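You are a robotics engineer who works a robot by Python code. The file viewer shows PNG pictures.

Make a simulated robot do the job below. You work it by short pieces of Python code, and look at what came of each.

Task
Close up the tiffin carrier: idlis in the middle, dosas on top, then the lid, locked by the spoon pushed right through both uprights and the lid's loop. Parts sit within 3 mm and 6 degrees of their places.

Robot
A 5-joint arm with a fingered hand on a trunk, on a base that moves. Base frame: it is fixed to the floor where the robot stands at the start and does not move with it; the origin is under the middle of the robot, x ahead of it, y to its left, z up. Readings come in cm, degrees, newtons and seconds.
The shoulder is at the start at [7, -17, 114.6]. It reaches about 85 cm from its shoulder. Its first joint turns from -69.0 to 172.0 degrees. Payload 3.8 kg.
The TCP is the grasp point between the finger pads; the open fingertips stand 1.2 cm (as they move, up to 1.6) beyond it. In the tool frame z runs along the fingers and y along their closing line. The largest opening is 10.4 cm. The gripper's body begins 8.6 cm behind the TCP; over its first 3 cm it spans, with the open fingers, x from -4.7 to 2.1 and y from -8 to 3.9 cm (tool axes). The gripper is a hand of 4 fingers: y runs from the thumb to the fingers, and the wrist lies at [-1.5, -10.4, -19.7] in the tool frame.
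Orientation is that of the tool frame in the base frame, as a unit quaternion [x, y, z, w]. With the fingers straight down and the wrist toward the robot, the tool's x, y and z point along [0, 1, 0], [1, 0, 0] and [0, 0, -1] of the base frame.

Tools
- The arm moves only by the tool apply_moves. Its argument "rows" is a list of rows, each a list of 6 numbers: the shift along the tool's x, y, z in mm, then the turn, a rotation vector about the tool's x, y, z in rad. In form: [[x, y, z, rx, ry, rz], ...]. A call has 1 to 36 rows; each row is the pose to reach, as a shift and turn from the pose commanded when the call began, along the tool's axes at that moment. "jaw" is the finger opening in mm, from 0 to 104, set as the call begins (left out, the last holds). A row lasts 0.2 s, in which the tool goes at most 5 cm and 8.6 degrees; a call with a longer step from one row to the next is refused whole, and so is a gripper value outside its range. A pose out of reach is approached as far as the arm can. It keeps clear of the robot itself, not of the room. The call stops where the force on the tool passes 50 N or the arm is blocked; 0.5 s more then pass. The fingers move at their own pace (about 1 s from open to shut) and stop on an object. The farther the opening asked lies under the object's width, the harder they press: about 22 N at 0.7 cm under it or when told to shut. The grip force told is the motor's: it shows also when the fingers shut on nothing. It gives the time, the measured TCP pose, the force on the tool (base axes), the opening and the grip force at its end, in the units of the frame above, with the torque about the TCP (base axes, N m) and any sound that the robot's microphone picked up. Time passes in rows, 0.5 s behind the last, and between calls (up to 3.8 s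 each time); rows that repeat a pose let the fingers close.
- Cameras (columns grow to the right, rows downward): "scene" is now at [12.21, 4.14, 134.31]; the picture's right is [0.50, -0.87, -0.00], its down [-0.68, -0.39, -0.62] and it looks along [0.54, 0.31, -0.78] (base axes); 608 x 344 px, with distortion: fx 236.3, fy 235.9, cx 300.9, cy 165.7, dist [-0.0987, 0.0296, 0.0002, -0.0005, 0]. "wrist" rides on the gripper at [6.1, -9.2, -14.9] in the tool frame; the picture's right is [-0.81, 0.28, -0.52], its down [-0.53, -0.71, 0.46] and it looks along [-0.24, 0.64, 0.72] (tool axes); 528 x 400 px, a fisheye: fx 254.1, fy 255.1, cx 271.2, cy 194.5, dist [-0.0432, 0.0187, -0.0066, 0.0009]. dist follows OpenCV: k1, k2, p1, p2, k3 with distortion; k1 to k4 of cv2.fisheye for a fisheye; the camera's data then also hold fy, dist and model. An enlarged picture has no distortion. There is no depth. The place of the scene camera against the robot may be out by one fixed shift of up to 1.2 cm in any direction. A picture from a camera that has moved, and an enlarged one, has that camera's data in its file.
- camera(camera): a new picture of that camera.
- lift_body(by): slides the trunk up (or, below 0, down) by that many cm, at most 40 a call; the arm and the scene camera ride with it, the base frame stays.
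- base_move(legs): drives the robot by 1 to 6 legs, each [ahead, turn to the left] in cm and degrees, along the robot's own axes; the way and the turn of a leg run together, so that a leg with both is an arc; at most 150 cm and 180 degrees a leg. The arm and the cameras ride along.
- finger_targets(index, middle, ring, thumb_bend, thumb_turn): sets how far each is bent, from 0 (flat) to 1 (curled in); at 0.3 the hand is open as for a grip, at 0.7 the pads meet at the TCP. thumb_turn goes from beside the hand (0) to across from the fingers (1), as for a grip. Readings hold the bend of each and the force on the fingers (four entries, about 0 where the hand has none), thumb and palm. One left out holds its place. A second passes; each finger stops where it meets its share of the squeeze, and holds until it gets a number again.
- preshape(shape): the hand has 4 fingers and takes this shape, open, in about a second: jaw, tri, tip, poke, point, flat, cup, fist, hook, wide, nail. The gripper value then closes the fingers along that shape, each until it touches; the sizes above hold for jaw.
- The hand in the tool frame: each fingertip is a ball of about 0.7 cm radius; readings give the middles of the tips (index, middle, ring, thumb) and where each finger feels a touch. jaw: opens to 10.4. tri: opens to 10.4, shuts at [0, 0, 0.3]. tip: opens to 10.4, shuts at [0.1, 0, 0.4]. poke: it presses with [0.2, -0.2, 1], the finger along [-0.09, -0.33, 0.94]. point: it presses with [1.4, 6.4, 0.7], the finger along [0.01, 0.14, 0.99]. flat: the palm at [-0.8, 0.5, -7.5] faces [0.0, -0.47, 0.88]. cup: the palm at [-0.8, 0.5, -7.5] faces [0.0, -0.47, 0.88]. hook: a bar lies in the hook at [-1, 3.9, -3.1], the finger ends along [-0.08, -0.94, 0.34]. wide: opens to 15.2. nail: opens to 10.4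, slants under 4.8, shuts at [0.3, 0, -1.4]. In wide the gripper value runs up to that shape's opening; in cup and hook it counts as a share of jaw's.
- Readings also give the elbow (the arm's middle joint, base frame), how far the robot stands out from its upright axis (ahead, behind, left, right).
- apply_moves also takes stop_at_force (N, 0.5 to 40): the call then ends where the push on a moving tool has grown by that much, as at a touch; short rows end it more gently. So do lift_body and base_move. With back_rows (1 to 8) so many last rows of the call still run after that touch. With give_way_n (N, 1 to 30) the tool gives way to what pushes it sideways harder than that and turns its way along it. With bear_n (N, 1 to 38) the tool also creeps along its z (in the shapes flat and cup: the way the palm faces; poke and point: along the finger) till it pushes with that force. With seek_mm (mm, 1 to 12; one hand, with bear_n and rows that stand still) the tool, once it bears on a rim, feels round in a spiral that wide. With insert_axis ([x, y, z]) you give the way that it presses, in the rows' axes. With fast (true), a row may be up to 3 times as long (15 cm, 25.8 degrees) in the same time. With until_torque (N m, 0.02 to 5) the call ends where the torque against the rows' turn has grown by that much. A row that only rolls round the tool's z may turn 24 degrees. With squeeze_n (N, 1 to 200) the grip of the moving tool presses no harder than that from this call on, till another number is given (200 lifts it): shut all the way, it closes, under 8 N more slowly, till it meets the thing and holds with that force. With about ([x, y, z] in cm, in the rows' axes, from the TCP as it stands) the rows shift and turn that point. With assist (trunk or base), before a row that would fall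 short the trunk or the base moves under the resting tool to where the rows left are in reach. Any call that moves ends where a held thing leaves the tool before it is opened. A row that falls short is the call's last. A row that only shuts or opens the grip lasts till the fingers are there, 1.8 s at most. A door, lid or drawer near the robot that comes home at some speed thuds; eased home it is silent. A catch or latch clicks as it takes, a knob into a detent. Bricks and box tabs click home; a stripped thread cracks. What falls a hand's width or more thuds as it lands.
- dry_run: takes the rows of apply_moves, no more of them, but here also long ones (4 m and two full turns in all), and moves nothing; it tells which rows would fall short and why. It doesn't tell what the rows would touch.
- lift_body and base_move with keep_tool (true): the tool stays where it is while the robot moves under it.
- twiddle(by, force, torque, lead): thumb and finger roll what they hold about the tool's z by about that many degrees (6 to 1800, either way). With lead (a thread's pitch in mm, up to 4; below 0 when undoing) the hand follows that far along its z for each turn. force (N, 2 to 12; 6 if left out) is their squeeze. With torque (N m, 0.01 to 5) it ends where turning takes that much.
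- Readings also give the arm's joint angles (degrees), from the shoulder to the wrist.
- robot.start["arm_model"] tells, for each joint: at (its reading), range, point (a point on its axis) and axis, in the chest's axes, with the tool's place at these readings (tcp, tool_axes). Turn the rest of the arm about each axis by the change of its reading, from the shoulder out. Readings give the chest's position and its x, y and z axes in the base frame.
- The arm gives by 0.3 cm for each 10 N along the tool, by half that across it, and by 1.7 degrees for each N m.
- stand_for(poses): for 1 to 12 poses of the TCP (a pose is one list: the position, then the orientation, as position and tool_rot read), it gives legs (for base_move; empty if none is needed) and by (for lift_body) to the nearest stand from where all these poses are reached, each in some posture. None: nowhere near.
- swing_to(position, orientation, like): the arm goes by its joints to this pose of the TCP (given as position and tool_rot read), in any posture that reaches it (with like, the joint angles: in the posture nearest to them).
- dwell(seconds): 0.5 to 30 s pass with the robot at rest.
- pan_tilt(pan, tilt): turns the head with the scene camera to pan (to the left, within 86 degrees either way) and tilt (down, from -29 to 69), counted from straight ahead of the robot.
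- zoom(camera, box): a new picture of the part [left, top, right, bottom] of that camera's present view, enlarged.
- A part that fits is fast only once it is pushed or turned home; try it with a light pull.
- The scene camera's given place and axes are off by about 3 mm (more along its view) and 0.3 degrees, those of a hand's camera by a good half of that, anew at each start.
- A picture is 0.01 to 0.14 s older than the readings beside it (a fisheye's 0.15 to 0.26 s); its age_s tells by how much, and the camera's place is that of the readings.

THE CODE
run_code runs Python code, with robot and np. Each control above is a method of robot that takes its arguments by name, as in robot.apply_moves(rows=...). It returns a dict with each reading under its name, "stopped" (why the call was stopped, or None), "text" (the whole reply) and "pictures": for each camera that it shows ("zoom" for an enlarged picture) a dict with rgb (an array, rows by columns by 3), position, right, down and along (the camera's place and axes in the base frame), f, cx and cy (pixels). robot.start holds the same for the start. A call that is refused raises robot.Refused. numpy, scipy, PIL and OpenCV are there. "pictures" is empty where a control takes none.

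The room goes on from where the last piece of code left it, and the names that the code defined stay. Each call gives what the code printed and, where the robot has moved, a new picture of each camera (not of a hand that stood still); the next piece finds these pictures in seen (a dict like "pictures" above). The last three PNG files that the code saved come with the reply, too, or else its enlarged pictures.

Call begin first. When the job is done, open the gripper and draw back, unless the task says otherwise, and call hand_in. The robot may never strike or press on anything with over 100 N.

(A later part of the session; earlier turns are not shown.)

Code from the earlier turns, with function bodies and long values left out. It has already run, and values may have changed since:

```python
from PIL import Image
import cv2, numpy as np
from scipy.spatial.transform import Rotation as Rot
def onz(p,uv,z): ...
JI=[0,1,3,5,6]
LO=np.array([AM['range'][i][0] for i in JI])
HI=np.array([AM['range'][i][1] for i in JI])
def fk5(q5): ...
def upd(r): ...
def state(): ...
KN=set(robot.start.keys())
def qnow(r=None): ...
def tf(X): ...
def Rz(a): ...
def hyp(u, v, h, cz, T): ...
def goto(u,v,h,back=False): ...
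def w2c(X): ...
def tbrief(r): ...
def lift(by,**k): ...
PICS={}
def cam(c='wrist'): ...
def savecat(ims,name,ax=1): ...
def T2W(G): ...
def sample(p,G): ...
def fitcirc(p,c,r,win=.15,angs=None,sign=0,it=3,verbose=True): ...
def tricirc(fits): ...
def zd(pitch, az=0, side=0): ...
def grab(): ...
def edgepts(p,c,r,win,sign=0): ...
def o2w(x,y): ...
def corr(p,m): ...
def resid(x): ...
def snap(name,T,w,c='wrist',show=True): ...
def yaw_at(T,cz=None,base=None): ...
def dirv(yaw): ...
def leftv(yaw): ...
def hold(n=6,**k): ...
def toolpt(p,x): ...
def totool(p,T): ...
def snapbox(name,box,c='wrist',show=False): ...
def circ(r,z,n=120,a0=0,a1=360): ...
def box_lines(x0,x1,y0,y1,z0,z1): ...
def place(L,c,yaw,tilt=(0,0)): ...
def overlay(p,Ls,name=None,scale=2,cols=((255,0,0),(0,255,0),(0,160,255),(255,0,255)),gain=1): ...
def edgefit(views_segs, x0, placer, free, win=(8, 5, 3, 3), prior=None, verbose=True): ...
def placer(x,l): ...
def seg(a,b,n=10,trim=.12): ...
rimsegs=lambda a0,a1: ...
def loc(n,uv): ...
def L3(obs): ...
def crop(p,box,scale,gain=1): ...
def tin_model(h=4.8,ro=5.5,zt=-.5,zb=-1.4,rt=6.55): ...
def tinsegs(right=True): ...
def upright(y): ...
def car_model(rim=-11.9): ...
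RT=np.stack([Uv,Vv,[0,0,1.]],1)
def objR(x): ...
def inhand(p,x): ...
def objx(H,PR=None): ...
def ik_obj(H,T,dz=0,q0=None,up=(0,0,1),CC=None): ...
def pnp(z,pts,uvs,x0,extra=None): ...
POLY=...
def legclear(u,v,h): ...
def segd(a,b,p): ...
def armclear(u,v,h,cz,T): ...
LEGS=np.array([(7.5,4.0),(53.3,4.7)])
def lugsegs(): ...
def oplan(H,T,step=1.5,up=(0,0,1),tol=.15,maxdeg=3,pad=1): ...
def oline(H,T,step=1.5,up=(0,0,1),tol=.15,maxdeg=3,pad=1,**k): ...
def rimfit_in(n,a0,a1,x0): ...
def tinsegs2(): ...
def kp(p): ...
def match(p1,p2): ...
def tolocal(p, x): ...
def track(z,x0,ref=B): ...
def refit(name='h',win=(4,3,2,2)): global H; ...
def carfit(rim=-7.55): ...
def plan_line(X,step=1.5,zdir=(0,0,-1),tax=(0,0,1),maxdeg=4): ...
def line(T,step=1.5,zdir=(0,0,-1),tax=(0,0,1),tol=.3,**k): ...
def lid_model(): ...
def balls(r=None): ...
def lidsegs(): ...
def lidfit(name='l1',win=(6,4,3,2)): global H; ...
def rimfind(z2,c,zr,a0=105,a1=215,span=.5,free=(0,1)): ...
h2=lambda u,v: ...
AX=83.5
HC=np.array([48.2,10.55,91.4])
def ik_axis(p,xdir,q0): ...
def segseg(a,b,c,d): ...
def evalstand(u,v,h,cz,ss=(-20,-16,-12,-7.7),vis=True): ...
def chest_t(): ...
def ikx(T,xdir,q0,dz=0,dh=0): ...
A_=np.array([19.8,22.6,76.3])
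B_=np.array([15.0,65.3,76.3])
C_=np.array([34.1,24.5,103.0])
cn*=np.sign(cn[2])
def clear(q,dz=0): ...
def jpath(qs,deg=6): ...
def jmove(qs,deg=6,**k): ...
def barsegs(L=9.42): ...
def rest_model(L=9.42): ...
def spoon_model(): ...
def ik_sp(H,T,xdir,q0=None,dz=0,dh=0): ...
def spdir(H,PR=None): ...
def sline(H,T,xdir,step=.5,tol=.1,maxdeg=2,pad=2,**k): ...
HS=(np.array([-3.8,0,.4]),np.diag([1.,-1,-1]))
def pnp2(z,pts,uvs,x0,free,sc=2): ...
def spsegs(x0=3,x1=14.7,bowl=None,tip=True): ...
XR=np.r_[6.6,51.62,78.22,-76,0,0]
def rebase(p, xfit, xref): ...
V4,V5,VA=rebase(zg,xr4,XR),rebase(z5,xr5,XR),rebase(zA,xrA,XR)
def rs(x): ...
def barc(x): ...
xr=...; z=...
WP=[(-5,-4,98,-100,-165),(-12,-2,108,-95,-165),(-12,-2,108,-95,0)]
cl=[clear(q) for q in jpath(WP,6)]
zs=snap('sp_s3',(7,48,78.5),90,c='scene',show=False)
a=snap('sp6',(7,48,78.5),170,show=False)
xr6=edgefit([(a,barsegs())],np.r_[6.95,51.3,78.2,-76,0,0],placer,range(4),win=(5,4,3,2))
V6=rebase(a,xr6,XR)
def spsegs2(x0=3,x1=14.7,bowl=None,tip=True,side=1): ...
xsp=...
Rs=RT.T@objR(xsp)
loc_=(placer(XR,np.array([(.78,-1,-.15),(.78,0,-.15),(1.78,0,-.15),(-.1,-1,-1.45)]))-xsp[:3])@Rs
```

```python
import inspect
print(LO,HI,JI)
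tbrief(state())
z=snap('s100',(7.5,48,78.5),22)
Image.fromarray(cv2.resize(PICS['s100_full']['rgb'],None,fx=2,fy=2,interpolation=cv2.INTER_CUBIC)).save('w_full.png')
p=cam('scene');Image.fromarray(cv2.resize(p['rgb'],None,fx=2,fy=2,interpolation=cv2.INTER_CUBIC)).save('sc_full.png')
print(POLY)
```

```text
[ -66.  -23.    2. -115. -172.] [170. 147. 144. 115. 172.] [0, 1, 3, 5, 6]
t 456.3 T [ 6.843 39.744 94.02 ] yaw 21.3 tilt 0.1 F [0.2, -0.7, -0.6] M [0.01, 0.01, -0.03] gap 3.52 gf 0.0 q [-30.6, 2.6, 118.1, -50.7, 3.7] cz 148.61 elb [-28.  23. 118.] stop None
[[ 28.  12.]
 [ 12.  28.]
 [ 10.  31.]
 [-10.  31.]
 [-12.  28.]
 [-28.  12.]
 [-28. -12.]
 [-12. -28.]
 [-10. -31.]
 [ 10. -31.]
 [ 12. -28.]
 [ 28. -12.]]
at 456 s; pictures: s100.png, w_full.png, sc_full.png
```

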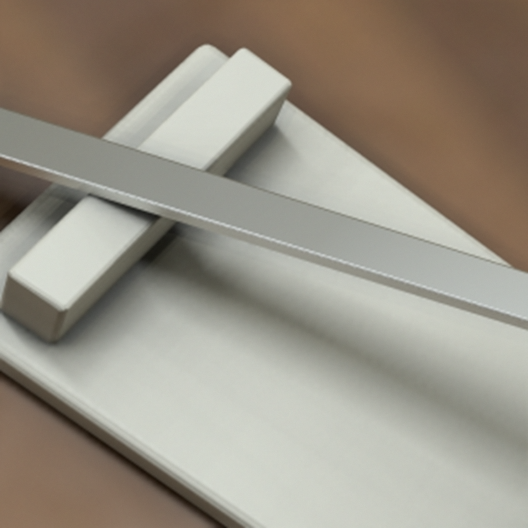

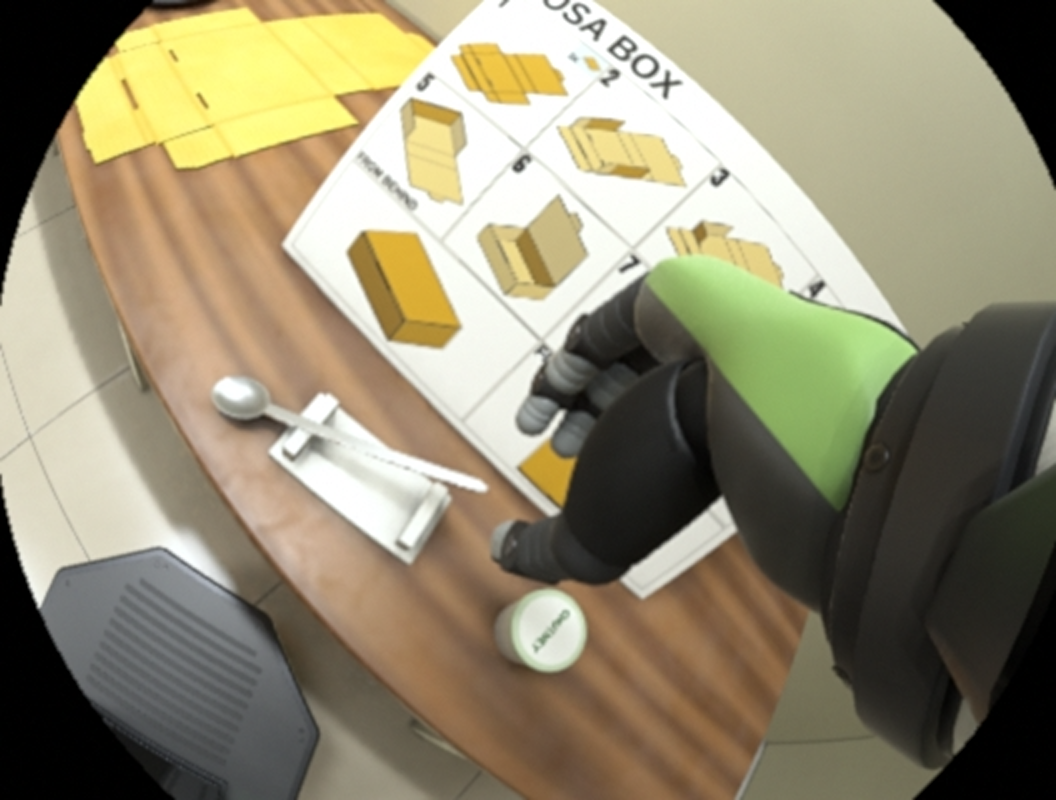

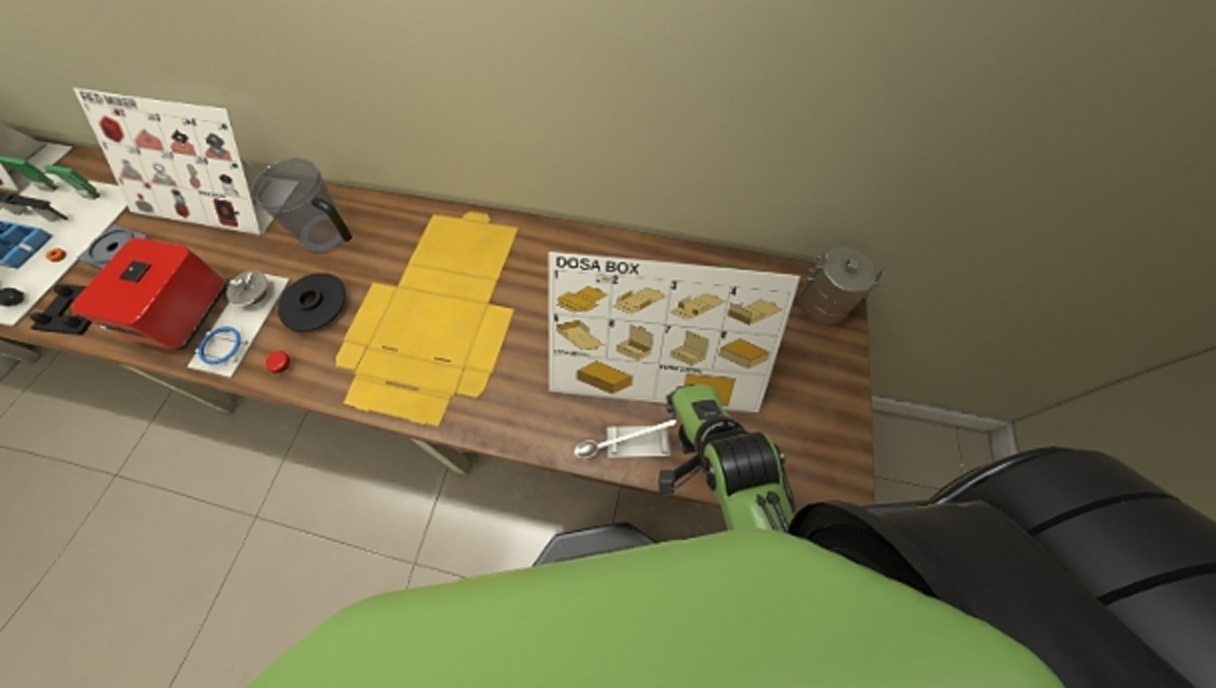

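```python
print(list(PICS.keys()))
r=state()
for k in r:
    if k not in ('text','pictures'): print(k,r[k])
print(A_,B_,C_,cn)
P,R,pts=fk5(qnow());print(pts.round(1),P)
```

```text
['idli1', 'idli1_full', 'lid1', 'lid1_full', 'sp1', 'sp1_full', 'idli2', 'idli2_full', 'lid2', 'lid2_full', 'car2', 'car2_full', 'car3', 'car3_full', 'upR3', 'upR3_full', 'upL3', 'upL3_full', 'lid3', 'lid3_full', 'g1', 'g1_full', 'g2', 'g2_full', 'g2s', 'g2s_full', 'g3', 'g3_full', 'g4', 'g4_full', 'h1', 'h2', 'dosa1', 'dosa1_full', 'h', 's1', 's1_full', 'c2', 'c3', 'k1', 'k1_full', 's2', 's2_full', 'dosa2', 'dosa2_full', 'dosa3', 'dosa3_full', 'k2', 'k2_full', 'k3', 'k3_full', 'k4', 'k4_full', 's3', 's3_full', 'legL', 'legL_full', 'legR', 'legR_full', 'lidx', 'lidx_full', 'd1', 'd1_full', 'd2', 'd2_full', 'd3', 'd3_full', 'lid4', 'lid4_full', 'sh', 'shape_tip', 'shape_nail', 'shape_tri', 'l1', 'c4', 'c4_full', 'k5', 'k5_full', 'sp_s', 'sp_s_full', 'sp2', 'sp2_full', 'sp3', 'sp3_full', 'sp3b', 'sp3b_full', 'p1', 'p2', 'p3', 'pA', 'pA_full', 'p4', 'sp_s2', 'sp_s2_full', 'p5', 't1', 'sp_s3', 'sp_s3_full', 'sp6', 'sp6_full', 's100', 's100_full']
stopped None
time 456.3
position [30.48, 26.18, 94.02]
tool_rot [0.138, 0.99, -0.001, 0.0]
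ft_force [0.2, -0.7, -0.6]
moment [0.01, 0.01, -0.03]
finger_gap 3.52
grip_force 0.0
shape tri
bend [0.55, 0.56, 0.95, 0.56, 1.0]
finger forces [0.0, 0.0, 0.0, 0.1, 0.0, 0.0]
fingertips [[0.88, 2.48, 0.44], [-0.78, 2.48, 0.41], [-2.47, -0.71, -5.54], [0.05, -2.62, 0.29]]
joint angles [-30.6, 2.6, 0.0, 118.1, 0.0, -50.7, 3.7]
elbow [22.89, -11.41, 118.03]
joints allow a turn about the tool's z of [0.0, 0.0]
trunk travel left (down, up) [-93.9, 0.1]
robot x, y, heading [6.83, 0.55, 75.9]
stands out [37.0, 27.2, 30.9, 30.9]
chest position [6.61, 0.5, 148.61]
chest axes [[0.2464, 0.9692, 0.0003], [-0.9692, 0.2464, 0.0003], [0.0002, -0.0004, 1.0]]
head pan, tilt [-10.1, 62.0]
[19.8 22.6 76.3] [15.  65.3 76.3] [ 34.1  24.5 103. ] [-0.874 -0.098  0.475]
[[  7.  -10.    0. ]
 [  7.  -16.9   0. ]
 [  1.8 -17.4  -8.7]
 [ -7.7 -18.5 -30.7]
 [  1.2 -18.4 -34. ]
 [ 20.5 -18.  -34.9]
 [ 23.8 -18.1 -39.3]] [ 30.886 -16.808 -54.653]
at 456 s; pictures: none, as the robot has not moved
```

```python
ims=[]
for n in ['c4_full','k5_full','lid4_full','car3_full']:
    p=PICS[n];print(n,p['rgb'].shape,tf(p['position']).round(0))
    im=p['rgb'];ims.append(cv2.resize(im,(int(im.shape[1]*600/im.shape[0]),600),interpolation=cv2.INTER_CUBIC))
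W=max(i.shape[1] for i in ims);ims=[np.pad(i,((0,0),(0,W-i.shape[1]),(0,0))) for i in ims]
Image.fromarray(np.concatenate([np.concatenate(ims[:2],1),np.concatenate(ims[2:],1)],0)).save('old.png')
p=PICS['s100_full']
L=[np.array([toolpt(p,(x,y,.4)) for x in np.linspace(-14.2,1.3,20)]) for y in (-.4,.4)]+[np.array([toolpt(p,(x,y,.4)) for y in (-.8,.8)]) for x in (-14.2,-12,-10,-8,-6,-4,-2)]
overlay(p,[L],'vis.png')
for n in ['p1','p2','p3','p4','p5']: print(n,PICS[n]['rgb'].shape)
savecat([PICS[n]['rgb'][:400,:528] if PICS[n]['rgb'].shape[1]>=528 else np.pad(PICS[n]['rgb'][:400],((0,0),(0,528-PICS[n]['rgb'].shape[1]),(0,0))) for n in ['p3','p4','p5'] if PICS[n]['rgb'].shape[0]>=400],'oldp.png')
```

```text
c4_full (400, 528, 3) [ 28.  15. 116.]
k5_full (400, 528, 3) [ 21.  12. 103.]
lid4_full (400, 528, 3) [ 18.  10. 101.]
car3_full (400, 528, 3) [ 37.   6. 112.]
p1 (528, 528, 3)
p2 (528, 528, 3)
p3 (528, 528, 3)
p4 (528, 528, 3)
p5 (528, 528, 3)
at 456 s; pictures: old.png, vis.png, oldp.png
```

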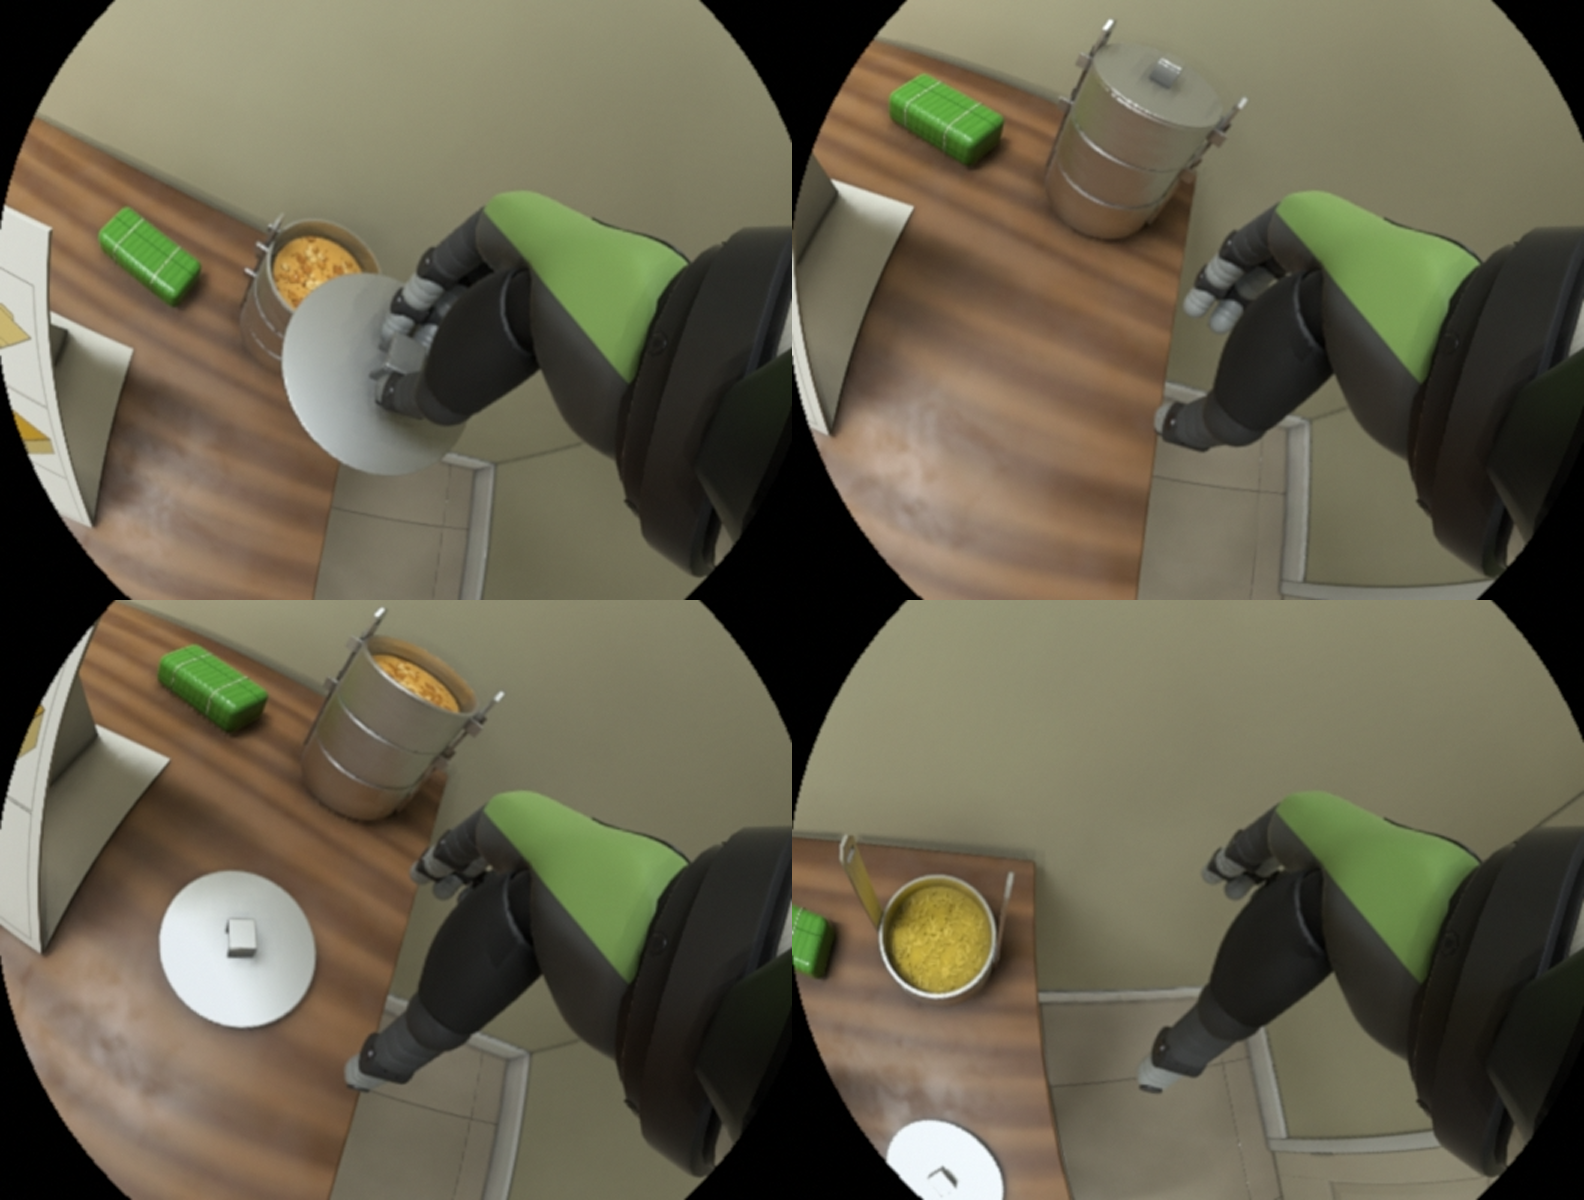

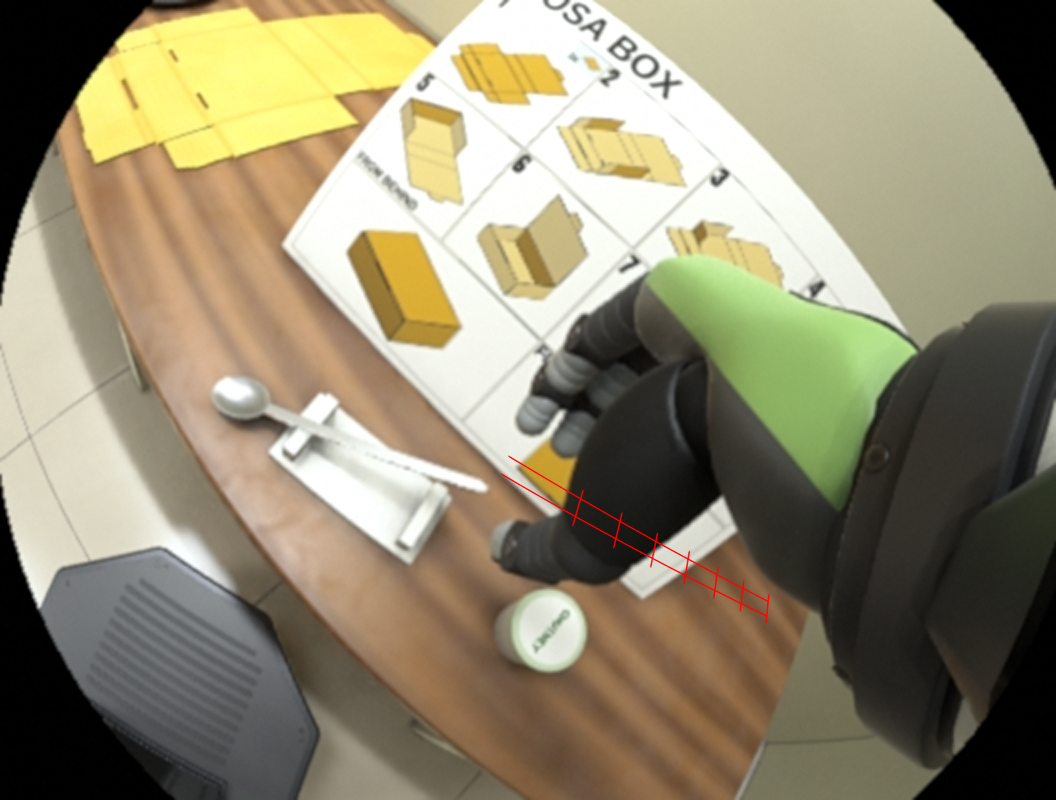

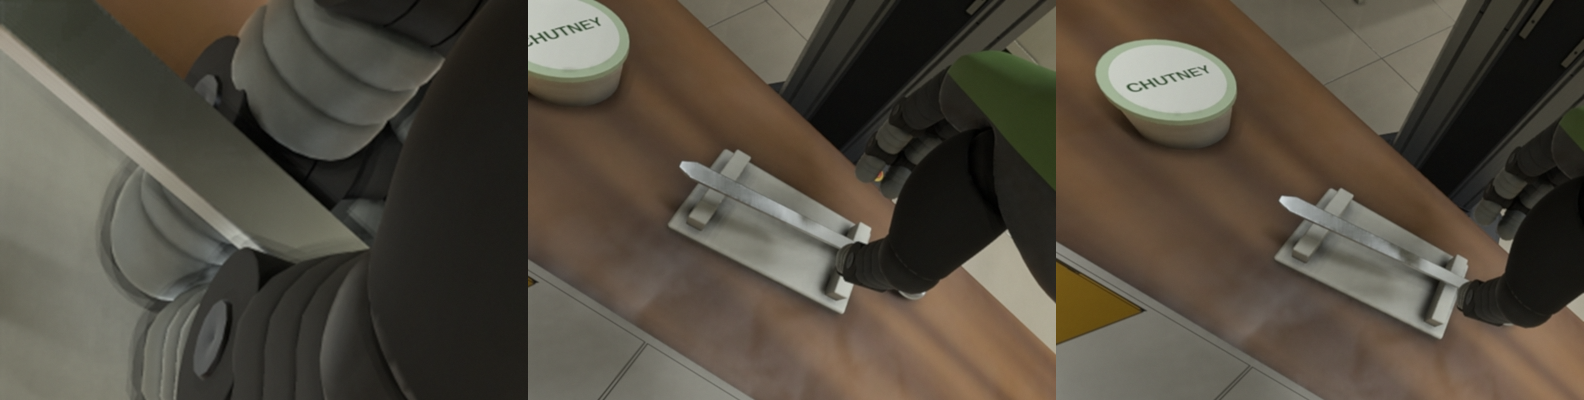

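```python
def dcard(P):
    P=np.atleast_2d(P);e1=(B_-A_);L1=np.linalg.norm(e1);e1=e1/L1;e2=C_-A_;e2=e2-e1*(e2@e1);L2=np.linalg.norm(e2);e2=e2/L2
    d=P-A_;a=np.clip(d@e1,-.5,L1);b=np.clip(d@e2,0,L2)
    return np.linalg.norm(d-a[:,None]*e1-b[:,None]*e2,axis=1)
def body_spheres(q,c,Rc):
    P,R,pts=fk5(np.array(q,float));Pw=Rc@P+c;Rw=Rc@R;X=pts@Rc.T+c
    S=[(X[3]+(X[5]-X[3])*t,5.5) for t in np.linspace(0,1,7)]+[(X[1]+(X[3]-X[1])*t,7) for t in (.5,1)]
    S+=[(Pw+Rw@np.array(o),r) for o,r in [((6.1,-9.2,-14.9),3),((4,-11,-18),3),((-1.5,-7,-15),5.5),((-1.3,-3,-10),5.5),((-1,0,-5),5),((0,0,-1),2.5)]]
    return np.array([s[0] for s in S]),np.array([s[1] for s in S]),Pw,Rw,X
def evalL(u,v,h,cz,ss=(22,19,15,11.5,8.5),q0=(25,10,80,-85,20)):
    out=[];q=np.array(q0,float);B=np.array([u,v,cz]);Rh=Rz(h)
    for s in ss:
        T=HC+s*dirv(AX)+[0,0,.4]
        q,e,R,pts=ik_axis(hyp(u,v,h,cz,T),Rz(-h)@dirv(AX),q)
        S,r,Pw,Rw,X=body_spheres(q,B,Rh);roll=np.degrees(np.arcsin(Rw[2,1]))
        if Rw[2,2]>0: e=99
        out.append((e,roll,min((q-LO).min(),(HI-q).min()),(dcard(S)-r).min(),*q))
    return np.array(out)
res=[]
import itertools,time
t0=time.time()
for u,v,h,cz in itertools.product((-27,-23),(-20,-10,0,8,16,26,36,46),(0,20,40,60),(134,141,148)):
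    if min(legclear(u,v,h))<1: continue
    o=evalL(u,v,h,cz,ss=(22,15,8.5))
    if o[:,0].max()<.1: res.append((u,v,h,cz,*o[:,1].round(0),o[:,2].min().round(0),o[:,3].min().round(1)))
print(time.time()-t0)
for x in sorted(res,key=lambda x:max(abs(np.array(x[4:7]))))[:30]: print(np.array(x))
```

```text
31.91069197654724
[-23.   26.   40.  141.   -6.    4.   10.   46.    1.6]
[-23.   26.   60.  148.    6.    9.   10.   48.    1.6]
[-23.   36.   60.  148.   10.   10.    9.   37.    1.1]
[-27.   26.   60.  148.    6.   10.   11.   36.    1.2]
[-23.   46.   60.  148.   11.    9.    9.   35.    1.3]
[-27.   36.   60.  148.   11.   12.   12.   40.    0.5]
[-23.   36.   40.  148.    3.    9.   12.   47.    1.1]
[-23.  46.  60. 141.  12.   7.   3.   9.   1.]
[-27.   16.   60.  141.    2.    9.   13.   44.    0.9]
[-27.   36.   40.  148.    2.   10.   14.   17.    0.5]
[-23.   26.   60.  141.   11.   13.   14.   34.    0.2]
[-23.   36.   60.  141.   14.   13.    9.   14.    0.3]
[-27.   26.   60.  141.   12.   15.   15.   43.   -0.2]
[-27.   46.   60.  141.   15.   13.   10.   25.   -0.1]
[-23.   26.   40.  134.   -2.    9.   15.   41.    0.2]
[-27.  26.  40. 134.  -2.   9.  16.  48.  -0.]
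[-27.   36.   60.  141.   16.   16.   13.   28.   -0.5]
[-23.   36.   40.  141.    8.   13.   16.   55.    0.1]
[-23.   46.   40.  148.   11.   14.   16.   44.   -0.1]
[-23.   46.   40.  141.   15.   17.   17.   49.   -0.9]
[-27.   36.   40.  141.    8.   15.   18.   55.   -0.4]
[-23.   36.   20.  134.  -16.    5.   18.   34.   -0.5]
[-27.   16.   60.  134.    7.   15.   19.   49.   -0.7]
[-27.   26.   60.  134.   17.   20.   20.   23.   -1.8]
[-23.   36.   40.  134.   13.   18.   20.   50.   -1.2]
[-23.   46.   40.  134.   20.   20.   17.   32.   -1.7]
[-27.   46.   40.  141.   17.   20.   21.   53.   -1.6]
[-27.  46.  40. 148.  13.  17.  21.  15.  -1.]
[-27.   36.   40.  134.   13.   19.   22.   59.   -1.5]
[-27.   46.   40.  134.   21.   23.   22.   47.   -2.3]
at 456 s; pictures: none, as the robot has not moved
```

```python
Rs=Rz(xsp[3])@Rot.from_rotvec([xsp[4],xsp[5],0],degrees=True).as_matrix();print(Rs.round(3))
print('spoon y elevation',np.degrees(np.arcsin(Rs[2,1])))
def evalP(u,v,h,cz,g=1.35,q0=(-20,10,110,-60,0)):
    T=xsp[:3]+Rs@[g,0,.4]
    q,e,R,pts=ik_axis(hyp(u,v,h,cz,T),Rz(-h)@(-Rs[:,0]),np.array(q0,float))
    S,r,Pw,Rw,X=body_spheres(q,np.array([u,v,cz]),Rz(h))
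    rel=np.degrees(np.arctan2(Rw[:,1]@Rs[:,2],Rw[:,1]@Rs[:,1]))
    return np.r_[e,rel,min((q-LO).min(),(HI-q).min()),(dcard(S)-r).min(),q]
c,Rc=chest_t();h0=np.degrees(np.arctan2(Rc[1,0],Rc[0,0]));print(c,h0)
for dh in (-20,0,20,40):
    for cz in (128,138,148): print(dh,cz,evalP(c[0],c[1],h0+dh,cz).round(1))
res=[]
for u,v,h,cz in itertools.product((-23,-21),(18,22,26,30,34),(35,45,55),(141,145,148.5)):
    if min(legclear(u,v,h))<1: continue
    o=evalL(u,v,h,cz,ss=(21,14,7.8))
    if o[:,0].max()<.1: res.append((u,v,h,cz,*o[:,1].round(0),o[:,2].min().round(0),*o[:,3].round(1),min(legclear(u,v,h))))
for x in sorted(res,key=lambda x:max(abs(np.array(x[4:7]))))[:25]: print(np.array(x))
```

```text
[[ 0.407  0.912 -0.056]
 [-0.849  0.4    0.345]
 [ 0.337 -0.093  0.937]]
spoon y elevation -5.311978511247229
[-28.044  43.231 148.61 ] 22.93586125386925
-20 128 [ 12.1  13.8   0.    3.4 -22.7 -23.  105.8 -40.  -48.5]
-20 138 [  6.8  20.2   0.    5.5 -20.  -23.   75.   -2.7 -49.9]
-20 148 [  0.   24.9   0.9   9.  -10.4 -22.1  43.6  23.3 -49.1]
0 128 [  3.2  34.    0.    7.2 -35.7 -23.  107.1  -3.6 -40.9]
0 138 [  0.   40.4   4.9   9.1 -28.  -18.1  78.6  22.8 -37.3]
0 148 [  1.7  48.   12.6   9.6  -3.3 -10.4  20.3  62.  -30.1]
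20 128 [   6.4  -44.     0.     1.     1.4    5.2   98.6 -115.    20.2]
20 138 [  0.6 -76.   11.9  -3.   35.3   2.1  13.9 -96.7  24. ]
20 148 [  4.3 -61.1  11.7   2.8  29.3   2.3  13.7 -74.6  23.2]
40 128 [   0.3  -30.     0.     4.8  -15.5   16.1  119.4 -115.    39.9]
40 138 [  0.  -36.   15.4   4.4 -11.6  12.7  95.4 -99.6  39. ]
40 148 [  0.  -40.6  33.1   4.   -1.7  10.1  62.9 -80.5  37.5]
[-21.   26.   45.  148.5  -4.    3.    7.   46.    5.9   2.9   2.5   1.7]
[-23.   22.   55.  148.5  -0.    5.    8.   43.    5.2   2.3   2.2   1.3]
[-23.   26.   45.  148.5  -4.    3.    8.   35.    6.2   2.8   2.3   3.1]
[-21.   26.   55.  148.5   3.    7.    8.   52.    4.3   1.9   2.1   2. ]
[-21.   30.   35.  148.5  -8.    1.    7.   34.    7.3   3.4   2.4   3.6]
[-23.   26.   55.  148.5   3.    7.    9.   50.    4.1   1.7   1.9   3.6]
[-21.   26.   45.  145.   -2.    5.    9.   50.    4.7   2.3   1.9   1.7]
[-21.   30.   35.  145.   -6.    4.    9.   43.    5.8   2.7   1.8   3.6]
[-21.   30.   45.  148.5   0.    6.    9.   52.    4.8   2.1   1.9   4.5]
[-21.   30.   55.  148.5   5.    8.    9.   47.    3.4   1.5   2.    4.3]
[-21.   34.   55.  148.5   7.    9.    9.   42.    2.7   1.3   1.9   6.6]
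[-23.   22.   55.  145.    2.    8.   10.   56.    4.    1.6   1.6   1.3]
[-23.   26.   45.  145.   -1.    6.   10.   50.    4.8   2.1   1.7   3.1]
[-23.   30.   35.  145.   -6.    4.   10.   40.    6.2   2.6   1.6   4.8]
[-23.   30.   45.  148.5   1.    7.   10.   45.    4.9   1.9   1.7   6. ]
[-23.   30.   55.  148.5   6.    9.   10.   51.    3.2   1.3   1.6   5.9]
[-23.   34.   55.  148.5   8.   10.   10.   47.    2.5   1.    1.5   8.2]
[-21.   26.   55.  145.    5.    9.   10.   46.    3.4   1.3   1.6   2. ]
[-21.   30.   55.  145.    8.   10.   10.   40.    2.6   0.9   1.5   4.3]
[-21.   34.   35.  148.5  -2.    6.   10.   45.    5.4   2.2   1.5   6.9]
[-21.   34.   45.  148.5   4.    8.   10.   55.    3.9   1.4   1.5   7.4]
[-23.   26.   35.  141.  -11.    1.    9.   40.    6.6   3.3   1.9   2.1]
[-23.   26.   55.  145.    6.   10.   11.   50.    3.3   1.1   1.3   3.6]
[-23.   30.   55.  145.    8.   11.   11.   44.    2.3   0.7   1.2   5.9]
[-23.   34.   35.  148.5  -2.    6.   11.   35.    5.8   2.    1.3   8.1]
at 456 s; pictures: none, as the robot has not moved
```

```python
LEGS=list(LEGS)
if len(LEGS)==2: LEGS.append(np.array([6.5,101.]))
res=[]
for u,v,h,cz in itertools.product((-38,-32,-27),(50,58,66,74),(0,10,20,30,40),(134,141,148)):
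    if min(legclear(u,v,h))<2: continue
    o=evalP(u,v,h,cz,q0=(-10,20,100,-60,0))
    if o[0]<.1 and abs(o[1]-3.5)<12: res.append(np.r_[u,v,h,cz,o[1:],min(legclear(u,v,h))])
for x in res: print(x.round(0))
```

```text
[-38.  66.   0. 134.   9.  18.   8. -12.  -5. 100. -44. -36.  25.]
[-38.  66.   0. 141.   8.  19.   8.  -9.  -4.  83. -31. -35.  25.]
[-38.  66.   0. 148.   8.  20.   8.  -2.  -3.  61. -15. -34.  25.]
[-38.  66.  10. 134.  13.  29.   8. -19.   6. 104. -37. -19.  23.]
[-38.  66.  10. 141.  14.  28.   8. -15.   5.  86. -22. -20.  23.]
[-38.  66.  10. 148.  14.  27.   8.  -8.   4.  63.  -7. -22.  23.]
[-38.  74.   0. 134.  -3.  28.   7.  -6.   5.  99. -59. -29.  19.]
[-38.  74.   0. 141.  -2.  27.   7.  -5.   4.  83. -44. -29.  19.]
[-38.  74.   0. 148.  -2.  27.   7.   1.   4.  61. -27. -30.  19.]
[-38.  74.  10. 141.  -4.  36.   7. -10.  13.  87. -45. -15.  19.]
[-38.  74.  10. 148.  -1.  34.   7.  -6.  11.  66. -25. -17.  19.]
[-38.  74.  30. 134.  -3.  31.   7. -35.  39. 108. -50.  28.  21.]
[-38.  74.  30. 141.  -8.  41.   7. -25.  29.  91. -46.  17.  21.]
[-38.  74.  40. 134.  -7.  20.   7. -46.  48. 108. -51.  48.  20.]
[-32.  58.   0. 134.  14.   4.   8. -24. -19. 104. -32. -49.  26.]
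[-32.  58.   0. 141.  14.   9.   8. -20. -14.  87. -19. -45.  26.]
[-32.  58.   0. 148.  14.  12.   8. -12. -11.  64.  -4. -41.  26.]
[-32.  66.   0. 134.   8.  17.   8. -22.  -6. 108. -43. -37.  21.]
[-32.  66.   0. 141.   8.  18.   8. -18.  -5.  91. -30. -36.  21.]
[-32.  66.   0. 148.   8.  19.   8. -12.  -4.  70. -15. -35.  21.]
[-32.  74.   0. 134.  -3.  29.   7. -16.   6. 108. -58. -27.  15.]
[-32.  74.   0. 141.  -2.  28.   7. -15.   5.  92. -43. -28.  15.]
[-32.  74.   0. 148.  -2.  27.   7.  -9.   4.  71. -27. -29.  15.]
[-32.  74.  10. 134.  -4.  33.   7. -23.  16. 111. -56. -10.  14.]
[-32.  74.  10. 141.   3.  37.   8. -23.  14.  94. -34. -12.  14.]
[-32.  74.  10. 148.   4.  34.   8. -17.  11.  73. -17. -15.  14.]
[-27.  58.   0. 134.  12.   2.   8. -32. -21. 109. -31. -53.  23.]
[-27.  58.   0. 141.  12.   7.   8. -27. -16.  92. -18. -47.  23.]
[-27.  58.   0. 148.  13.  11.   8. -19. -12.  70.  -4. -43.  23.]
[-27.  66.   0. 134.   8.  16.   8. -30.  -7. 113. -40. -38.  17.]
[-27.  66.   0. 141.   7.  18.   8. -26.  -5.  96. -27. -37.  17.]
[-27.  66.   0. 148.   7.  19.   8. -19.  -4.  75. -14. -35.  17.]
[-27.  74.   0. 134.  -3.  30.   7. -25.   7. 113. -54. -26.  12.]
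[-27.  74.   0. 141.  -2.  28.   7. -23.   5.  97. -40. -27.  12.]
[-27.  74.   0. 148.  -1.  27.   7. -17.   4.  77. -25. -28.  12.]
[-27.  74.  10. 141.  14.  32.   8. -34.  15.  94. -12. -10.  10.]
[-27.  74.  10. 148.  10.  34.   8. -25.  11.  75.  -6. -14.  10.]
at 456 s; pictures: none, as the robot has not moved
```

```python
goto(-36,70,0)
c,Rc=chest_t();h0=np.degrees(np.arctan2(Rc[1,0],Rc[0,0]));print(c,h0)
for cz in (138,143,148.5): print(cz,evalP(c[0],c[1],h0,cz,q0=(-10,5,80,-30,-30)).round(1))
r=upd(robot.pan_tilt(pan=-15,tilt=62))
```

```text
t 466.2 P [12.68 24.4  93.92] yaw 50.1 tilt 0.1 F [0.0, 0.0, 0.4] M [0.0, 0.01, -0.01] gap 3.52 gf 0.1 q [-30.8, 2.7, 118.1, -50.3, 3.8] base [-19.91, 10.14, 51.6] chestz 148.58 stop None
   base(table) [-36.4   70.18  -1.2 ] chest [-35.965  70.274 148.58 ]
[-35.965  70.274 148.58 ] -1.1609345870614494
138 [  0.    2.9  22.6   7.7 -11.1  -0.4  93.8 -43.7 -33.1]
143 [  0.    2.9  22.6   7.7  -8.4  -0.4  80.7 -33.4 -33.1]
148.5 [  0.    2.9  22.7   7.7  -3.1  -0.3  62.7 -20.8 -33. ]
at 467 s; pictures: scene, wrist
```

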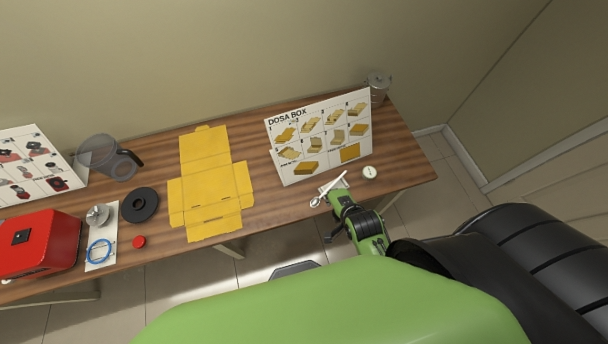

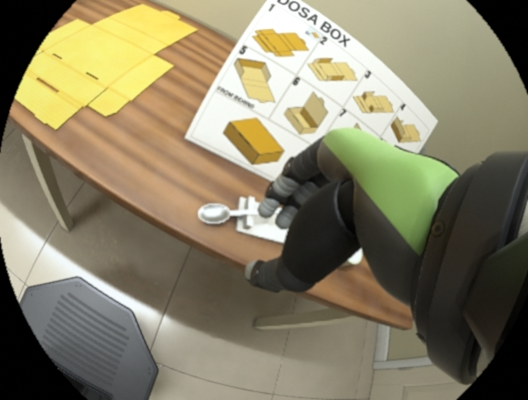

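```python
HN=(np.array([1.35,0,.4]),np.diag([-1.,1,-1]))
lift(-4)
q,e,PR,x=ik_sp(HN,xsp[:3]+Rs@[0,0,7],Rs[:,0],q0=np.array([-8,0,85,-35,-33.]));print(q,e,x)
for qq in jpath([q])[::3]: print(clear(qq))
jmove([q],deg=5)
print(objx(HN))
z=snap('a1',xsp[:3]+Rs@[2,0,0],40,show=False)
overlay(z,[place(spoon_model(),xsp[:3],xsp[3],xsp[4:6]),place(rest_model(),XR[:3],XR[3])],'a1.png')
```

```text
t 468.4 T [-5.424 52.78  90.05 ] yaw -2.7 tilt 0.0 F [0.3, 0.7, -1.2] M [-0.03, 0.0, -0.01] gap 3.52 gf 0.1 q [-30.8, 2.8, 118.2, -50.4, 3.9] cz 144.48 elb [-44.  52. 114.] stop None
[-13.341  -3.133  94.724 -40.03  -35.259] 2.0081380110750026e-10 [  4.747  55.622  83.774 -64.37    0.191 -19.725]
(np.float64(20.8), np.float64(86.4), array([-3.9, 53. , 88.9]))
(np.float64(15.6), np.float64(83.8), array([ 0.5, 53.5, 86.3]))
(np.float64(10.6), np.float64(82.1), array([ 5.2, 54.6, 84.6]))
t 469.7 T [ 0.284 53.447 86.7  ] yaw 13.0 tilt 11.0 F [1.0, -0.6, -1.1] M [-0.01, 0.01, -0.01] gap 3.52 gf 0.1 q [-21.0, -0.6, 105.3, -44.7, -18.1] cz 144.48 elb [-38.  54. 112.] stop None
    out of reach, approached as far as the arm can row 5 (row 5: the arm would meet the robot's body; short by 0.7 cm and 2.0 degrees)
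Traceback (most recent call last):
  File "code116", line 6, in <module>
    jmove([q],deg=5)
    ~~~~~^^^^^^^^^^^
  File "code93", line 8, in jmove
    if any('out of reach' in kk for kk in r) or r['stopped']: raise RuntimeError('short')
                                                              ^^^^^^^^^^^^^^^^^^^^^^^^^^^
RuntimeError: short
at 470 s; pictures: scene, wrist
```

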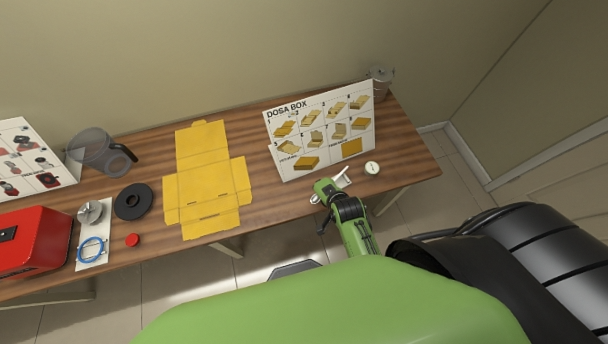

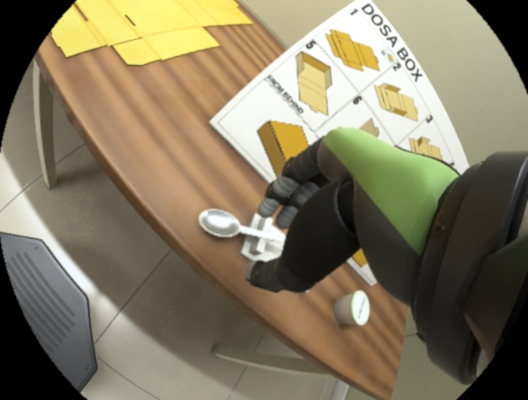

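```python
c,Rc=chest_t();h0=np.degrees(np.arctan2(Rc[1,0],Rc[0,0]))
for u in (-42,-36):
  for v in (70,71.5,73):
    for h in (3,6,9):
      print(u,v,h,evalP(u,v,h,145,q0=(-10,5,80,-30,-30)).round(1))
```

```text
-42 70 3 [  0.    3.7  25.5   7.7   1.1   2.5  66.1 -27.7 -28. ]
-42 70 6 [  0.    4.1  27.9   7.8  -0.8   4.9  67.8 -27.3 -24.1]
-42 70 9 [  0.    4.8  30.3   7.8  -2.9   7.3  69.3 -26.4 -20.1]
-42 71.5 3 [  0.    1.4  26.8   7.6   2.    3.8  65.8 -30.2 -27.3]
-42 71.5 6 [  0.    1.5  29.1   7.6   0.1   6.1  67.5 -30.3 -23.4]
-42 71.5 9 [  0.    1.8  31.5   7.6  -1.9   8.5  69.1 -30.  -19.4]
-42 73 3 [  0.   -0.9  28.    7.4   2.9   5.   65.2 -32.7 -26.7]
-42 73 6 [  0.   -1.2  30.3   7.4   1.1   7.3  66.9 -33.2 -22.8]
-42 73 9 [  0.   -1.5  32.7   7.4  -0.7   9.7  68.4 -33.6 -18.8]
-36 70 3 [  0.    4.3  25.5   7.8  -9.3   2.5  76.5 -27.1 -27.7]
-36 70 6 [  0.    5.6  27.9   7.9 -11.3   4.9  77.5 -25.1 -23.5]
-36 70 9 [  0.    7.8  30.3   8.  -13.7   7.3  78.1 -21.7 -19.1]
-36 71.5 3 [  0.    2.1  27.    7.6  -8.6   4.   76.5 -29.8 -26.6]
-36 71.5 6 [  0.    3.2  29.3   7.7 -10.7   6.3  77.6 -28.2 -22.4]
-36 71.5 9 [  0.    4.9  31.8   7.8 -13.1   8.8  78.4 -25.3 -18. ]
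-36 73 3 [  0.   -0.2  28.4   7.5  -7.8   5.4  76.3 -32.5 -25.7]
-36 73 6 [  0.    0.5  30.7   7.5  -9.8   7.7  77.5 -31.4 -21.5]
-36 73 9 [  0.    1.7  33.1   7.6 -12.2  10.1  78.5 -29.3 -17.1]
at 470 s; pictures: none, as the robot has not moved
```

```python
goto(-41.4,71,7,back=True)
c,Rc=chest_t();h0=np.degrees(np.arctan2(Rc[1,0],Rc[0,0]));print(c,h0,evalP(c[0],c[1],h0,c[2],q0=(-10,5,80,-30,-30)).round(1))
q,e,PR,x=ik_sp(HN,xsp[:3]+Rs@[0,0,6],Rs[:,0],q0=np.array([-8,5,85,-35,-23.]));print(q,e,x)
for qq in jpath([q])[::2]: print(clear(qq))
```

```text
t 472.5 P [ 8.99 30.6  86.56] yaw 73.8 tilt 10.9 F [-0.7, 0.0, 0.4] M [-0.02, 0.0, 0.0] gap 3.52 gf 0.1 q [-21.2, -0.6, 105.3, -44.6, -18.0] base [-23.59, 6.93, 59.9] chestz 144.66 stop None
   base(table) [-41.18  71.17   7.1 ] chest [-40.945  71.227 144.66 ]
[-40.945  71.227 144.66 ] 7.027292765265857 [  0.    2.3  29.8   7.6  -3.    6.8  71.2 -30.3 -21.9]
[ -8.332   5.849  87.978 -38.958 -22.162] 2.0745728561713187e-14 [  4.804  55.277  82.838 -64.468  -0.349 -19.725]
(np.float64(16.4), np.float64(83.3), array([-1.3, 58.8, 85.8]))
(np.float64(13.2), np.float64(82.0), array([ 2. , 56.7, 84.5]))
(np.float64(10.1), np.float64(81.2), array([ 5.3, 54.3, 83.7]))
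at 472 s; pictures: scene, wrist
```

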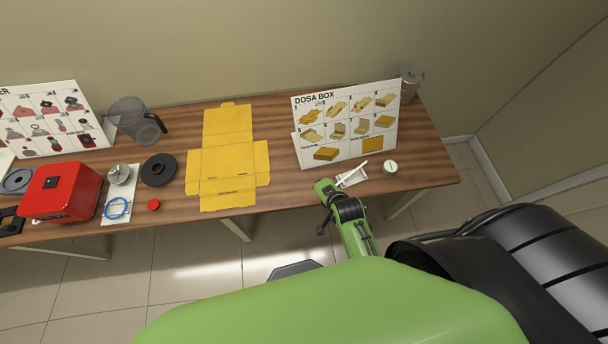

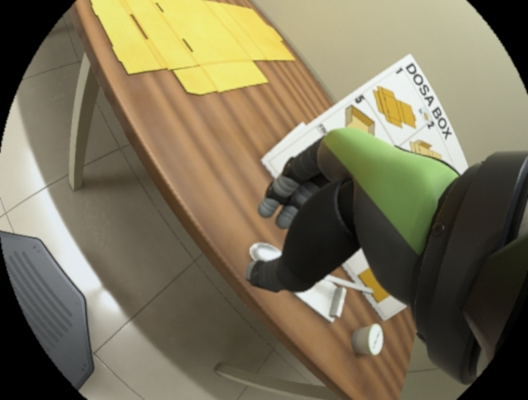

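```python
jmove([q],deg=5)
print(objx(HN))
z=snap('a1',xsp[:3]+Rs@[1,0,0],40,show=False)
overlay(z,[place(spoon_model(),xsp[:3],xsp[3],xsp[4:6]),place(rest_model(),XR[:3],XR[3])],'a1.png')
```

```text
t 474.2 T [ 5.451 54.28  83.65 ] yaw 25.4 tilt 19.6 F [-0.2, 0.8, -0.1] M [0.0, 0.0, -0.01] gap 3.52 gf 0.1 q [-8.4, 5.8, 87.9, -38.7, -22.1] cz 144.61 elb [-33.  52. 111.] stop None
[  4.962  55.308  82.821 -64.568  -0.067 -19.575]
at 474 s; pictures: scene, wrist, a1.png
```

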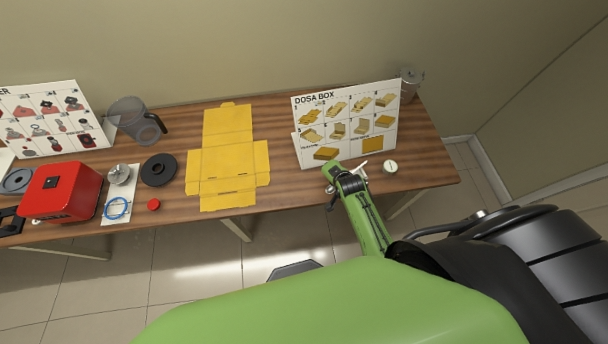

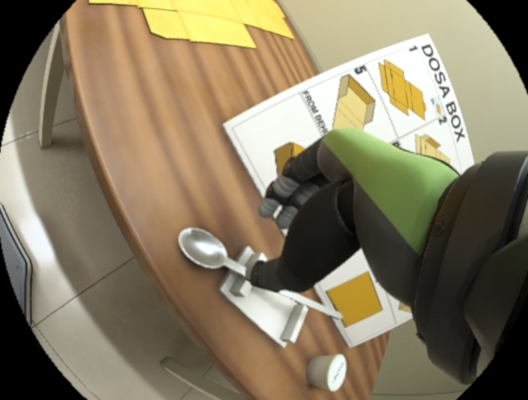

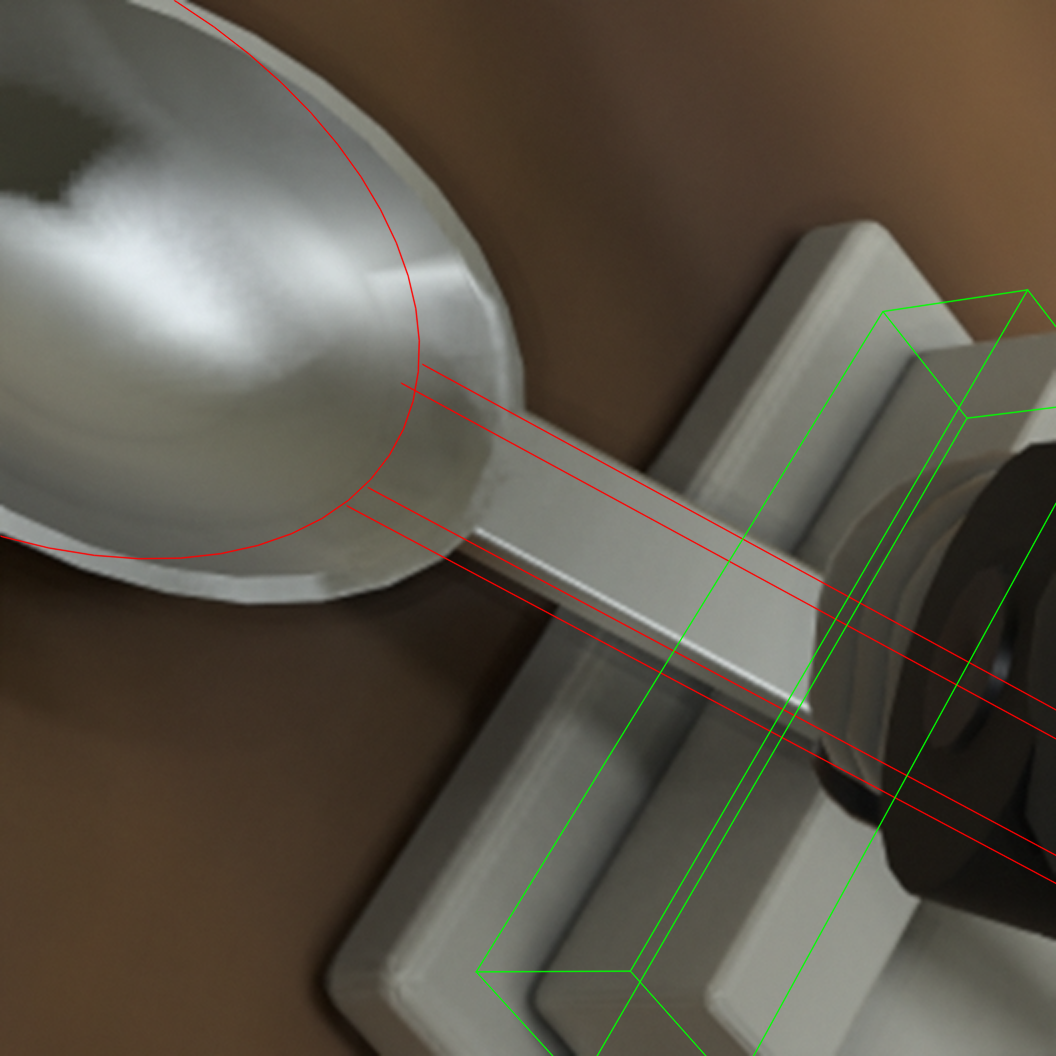

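```python
z=snap('a1',xsp[:3]+Rs@[5,0,0],105,show=False)
x1=xsp.copy();x1[:3]+=Rs@[.7,0,0]*1;x1[2]=xsp[2]
xr=XR.copy();xr[:2]+=(Rs@[.7,0,0])[:2]
overlay(z,[place(spoon_model(),x1[:3],x1[3],x1[4:6]),place(rest_model(),xr[:3],xr[3])],'a1.png')
Image.fromarray(cv2.resize(z['rgb'],None,fx=2,fy=2,interpolation=cv2.INTER_CUBIC)).save('a1raw.png')
```

```text
at 474 s; pictures: a1.png, a1raw.png
```

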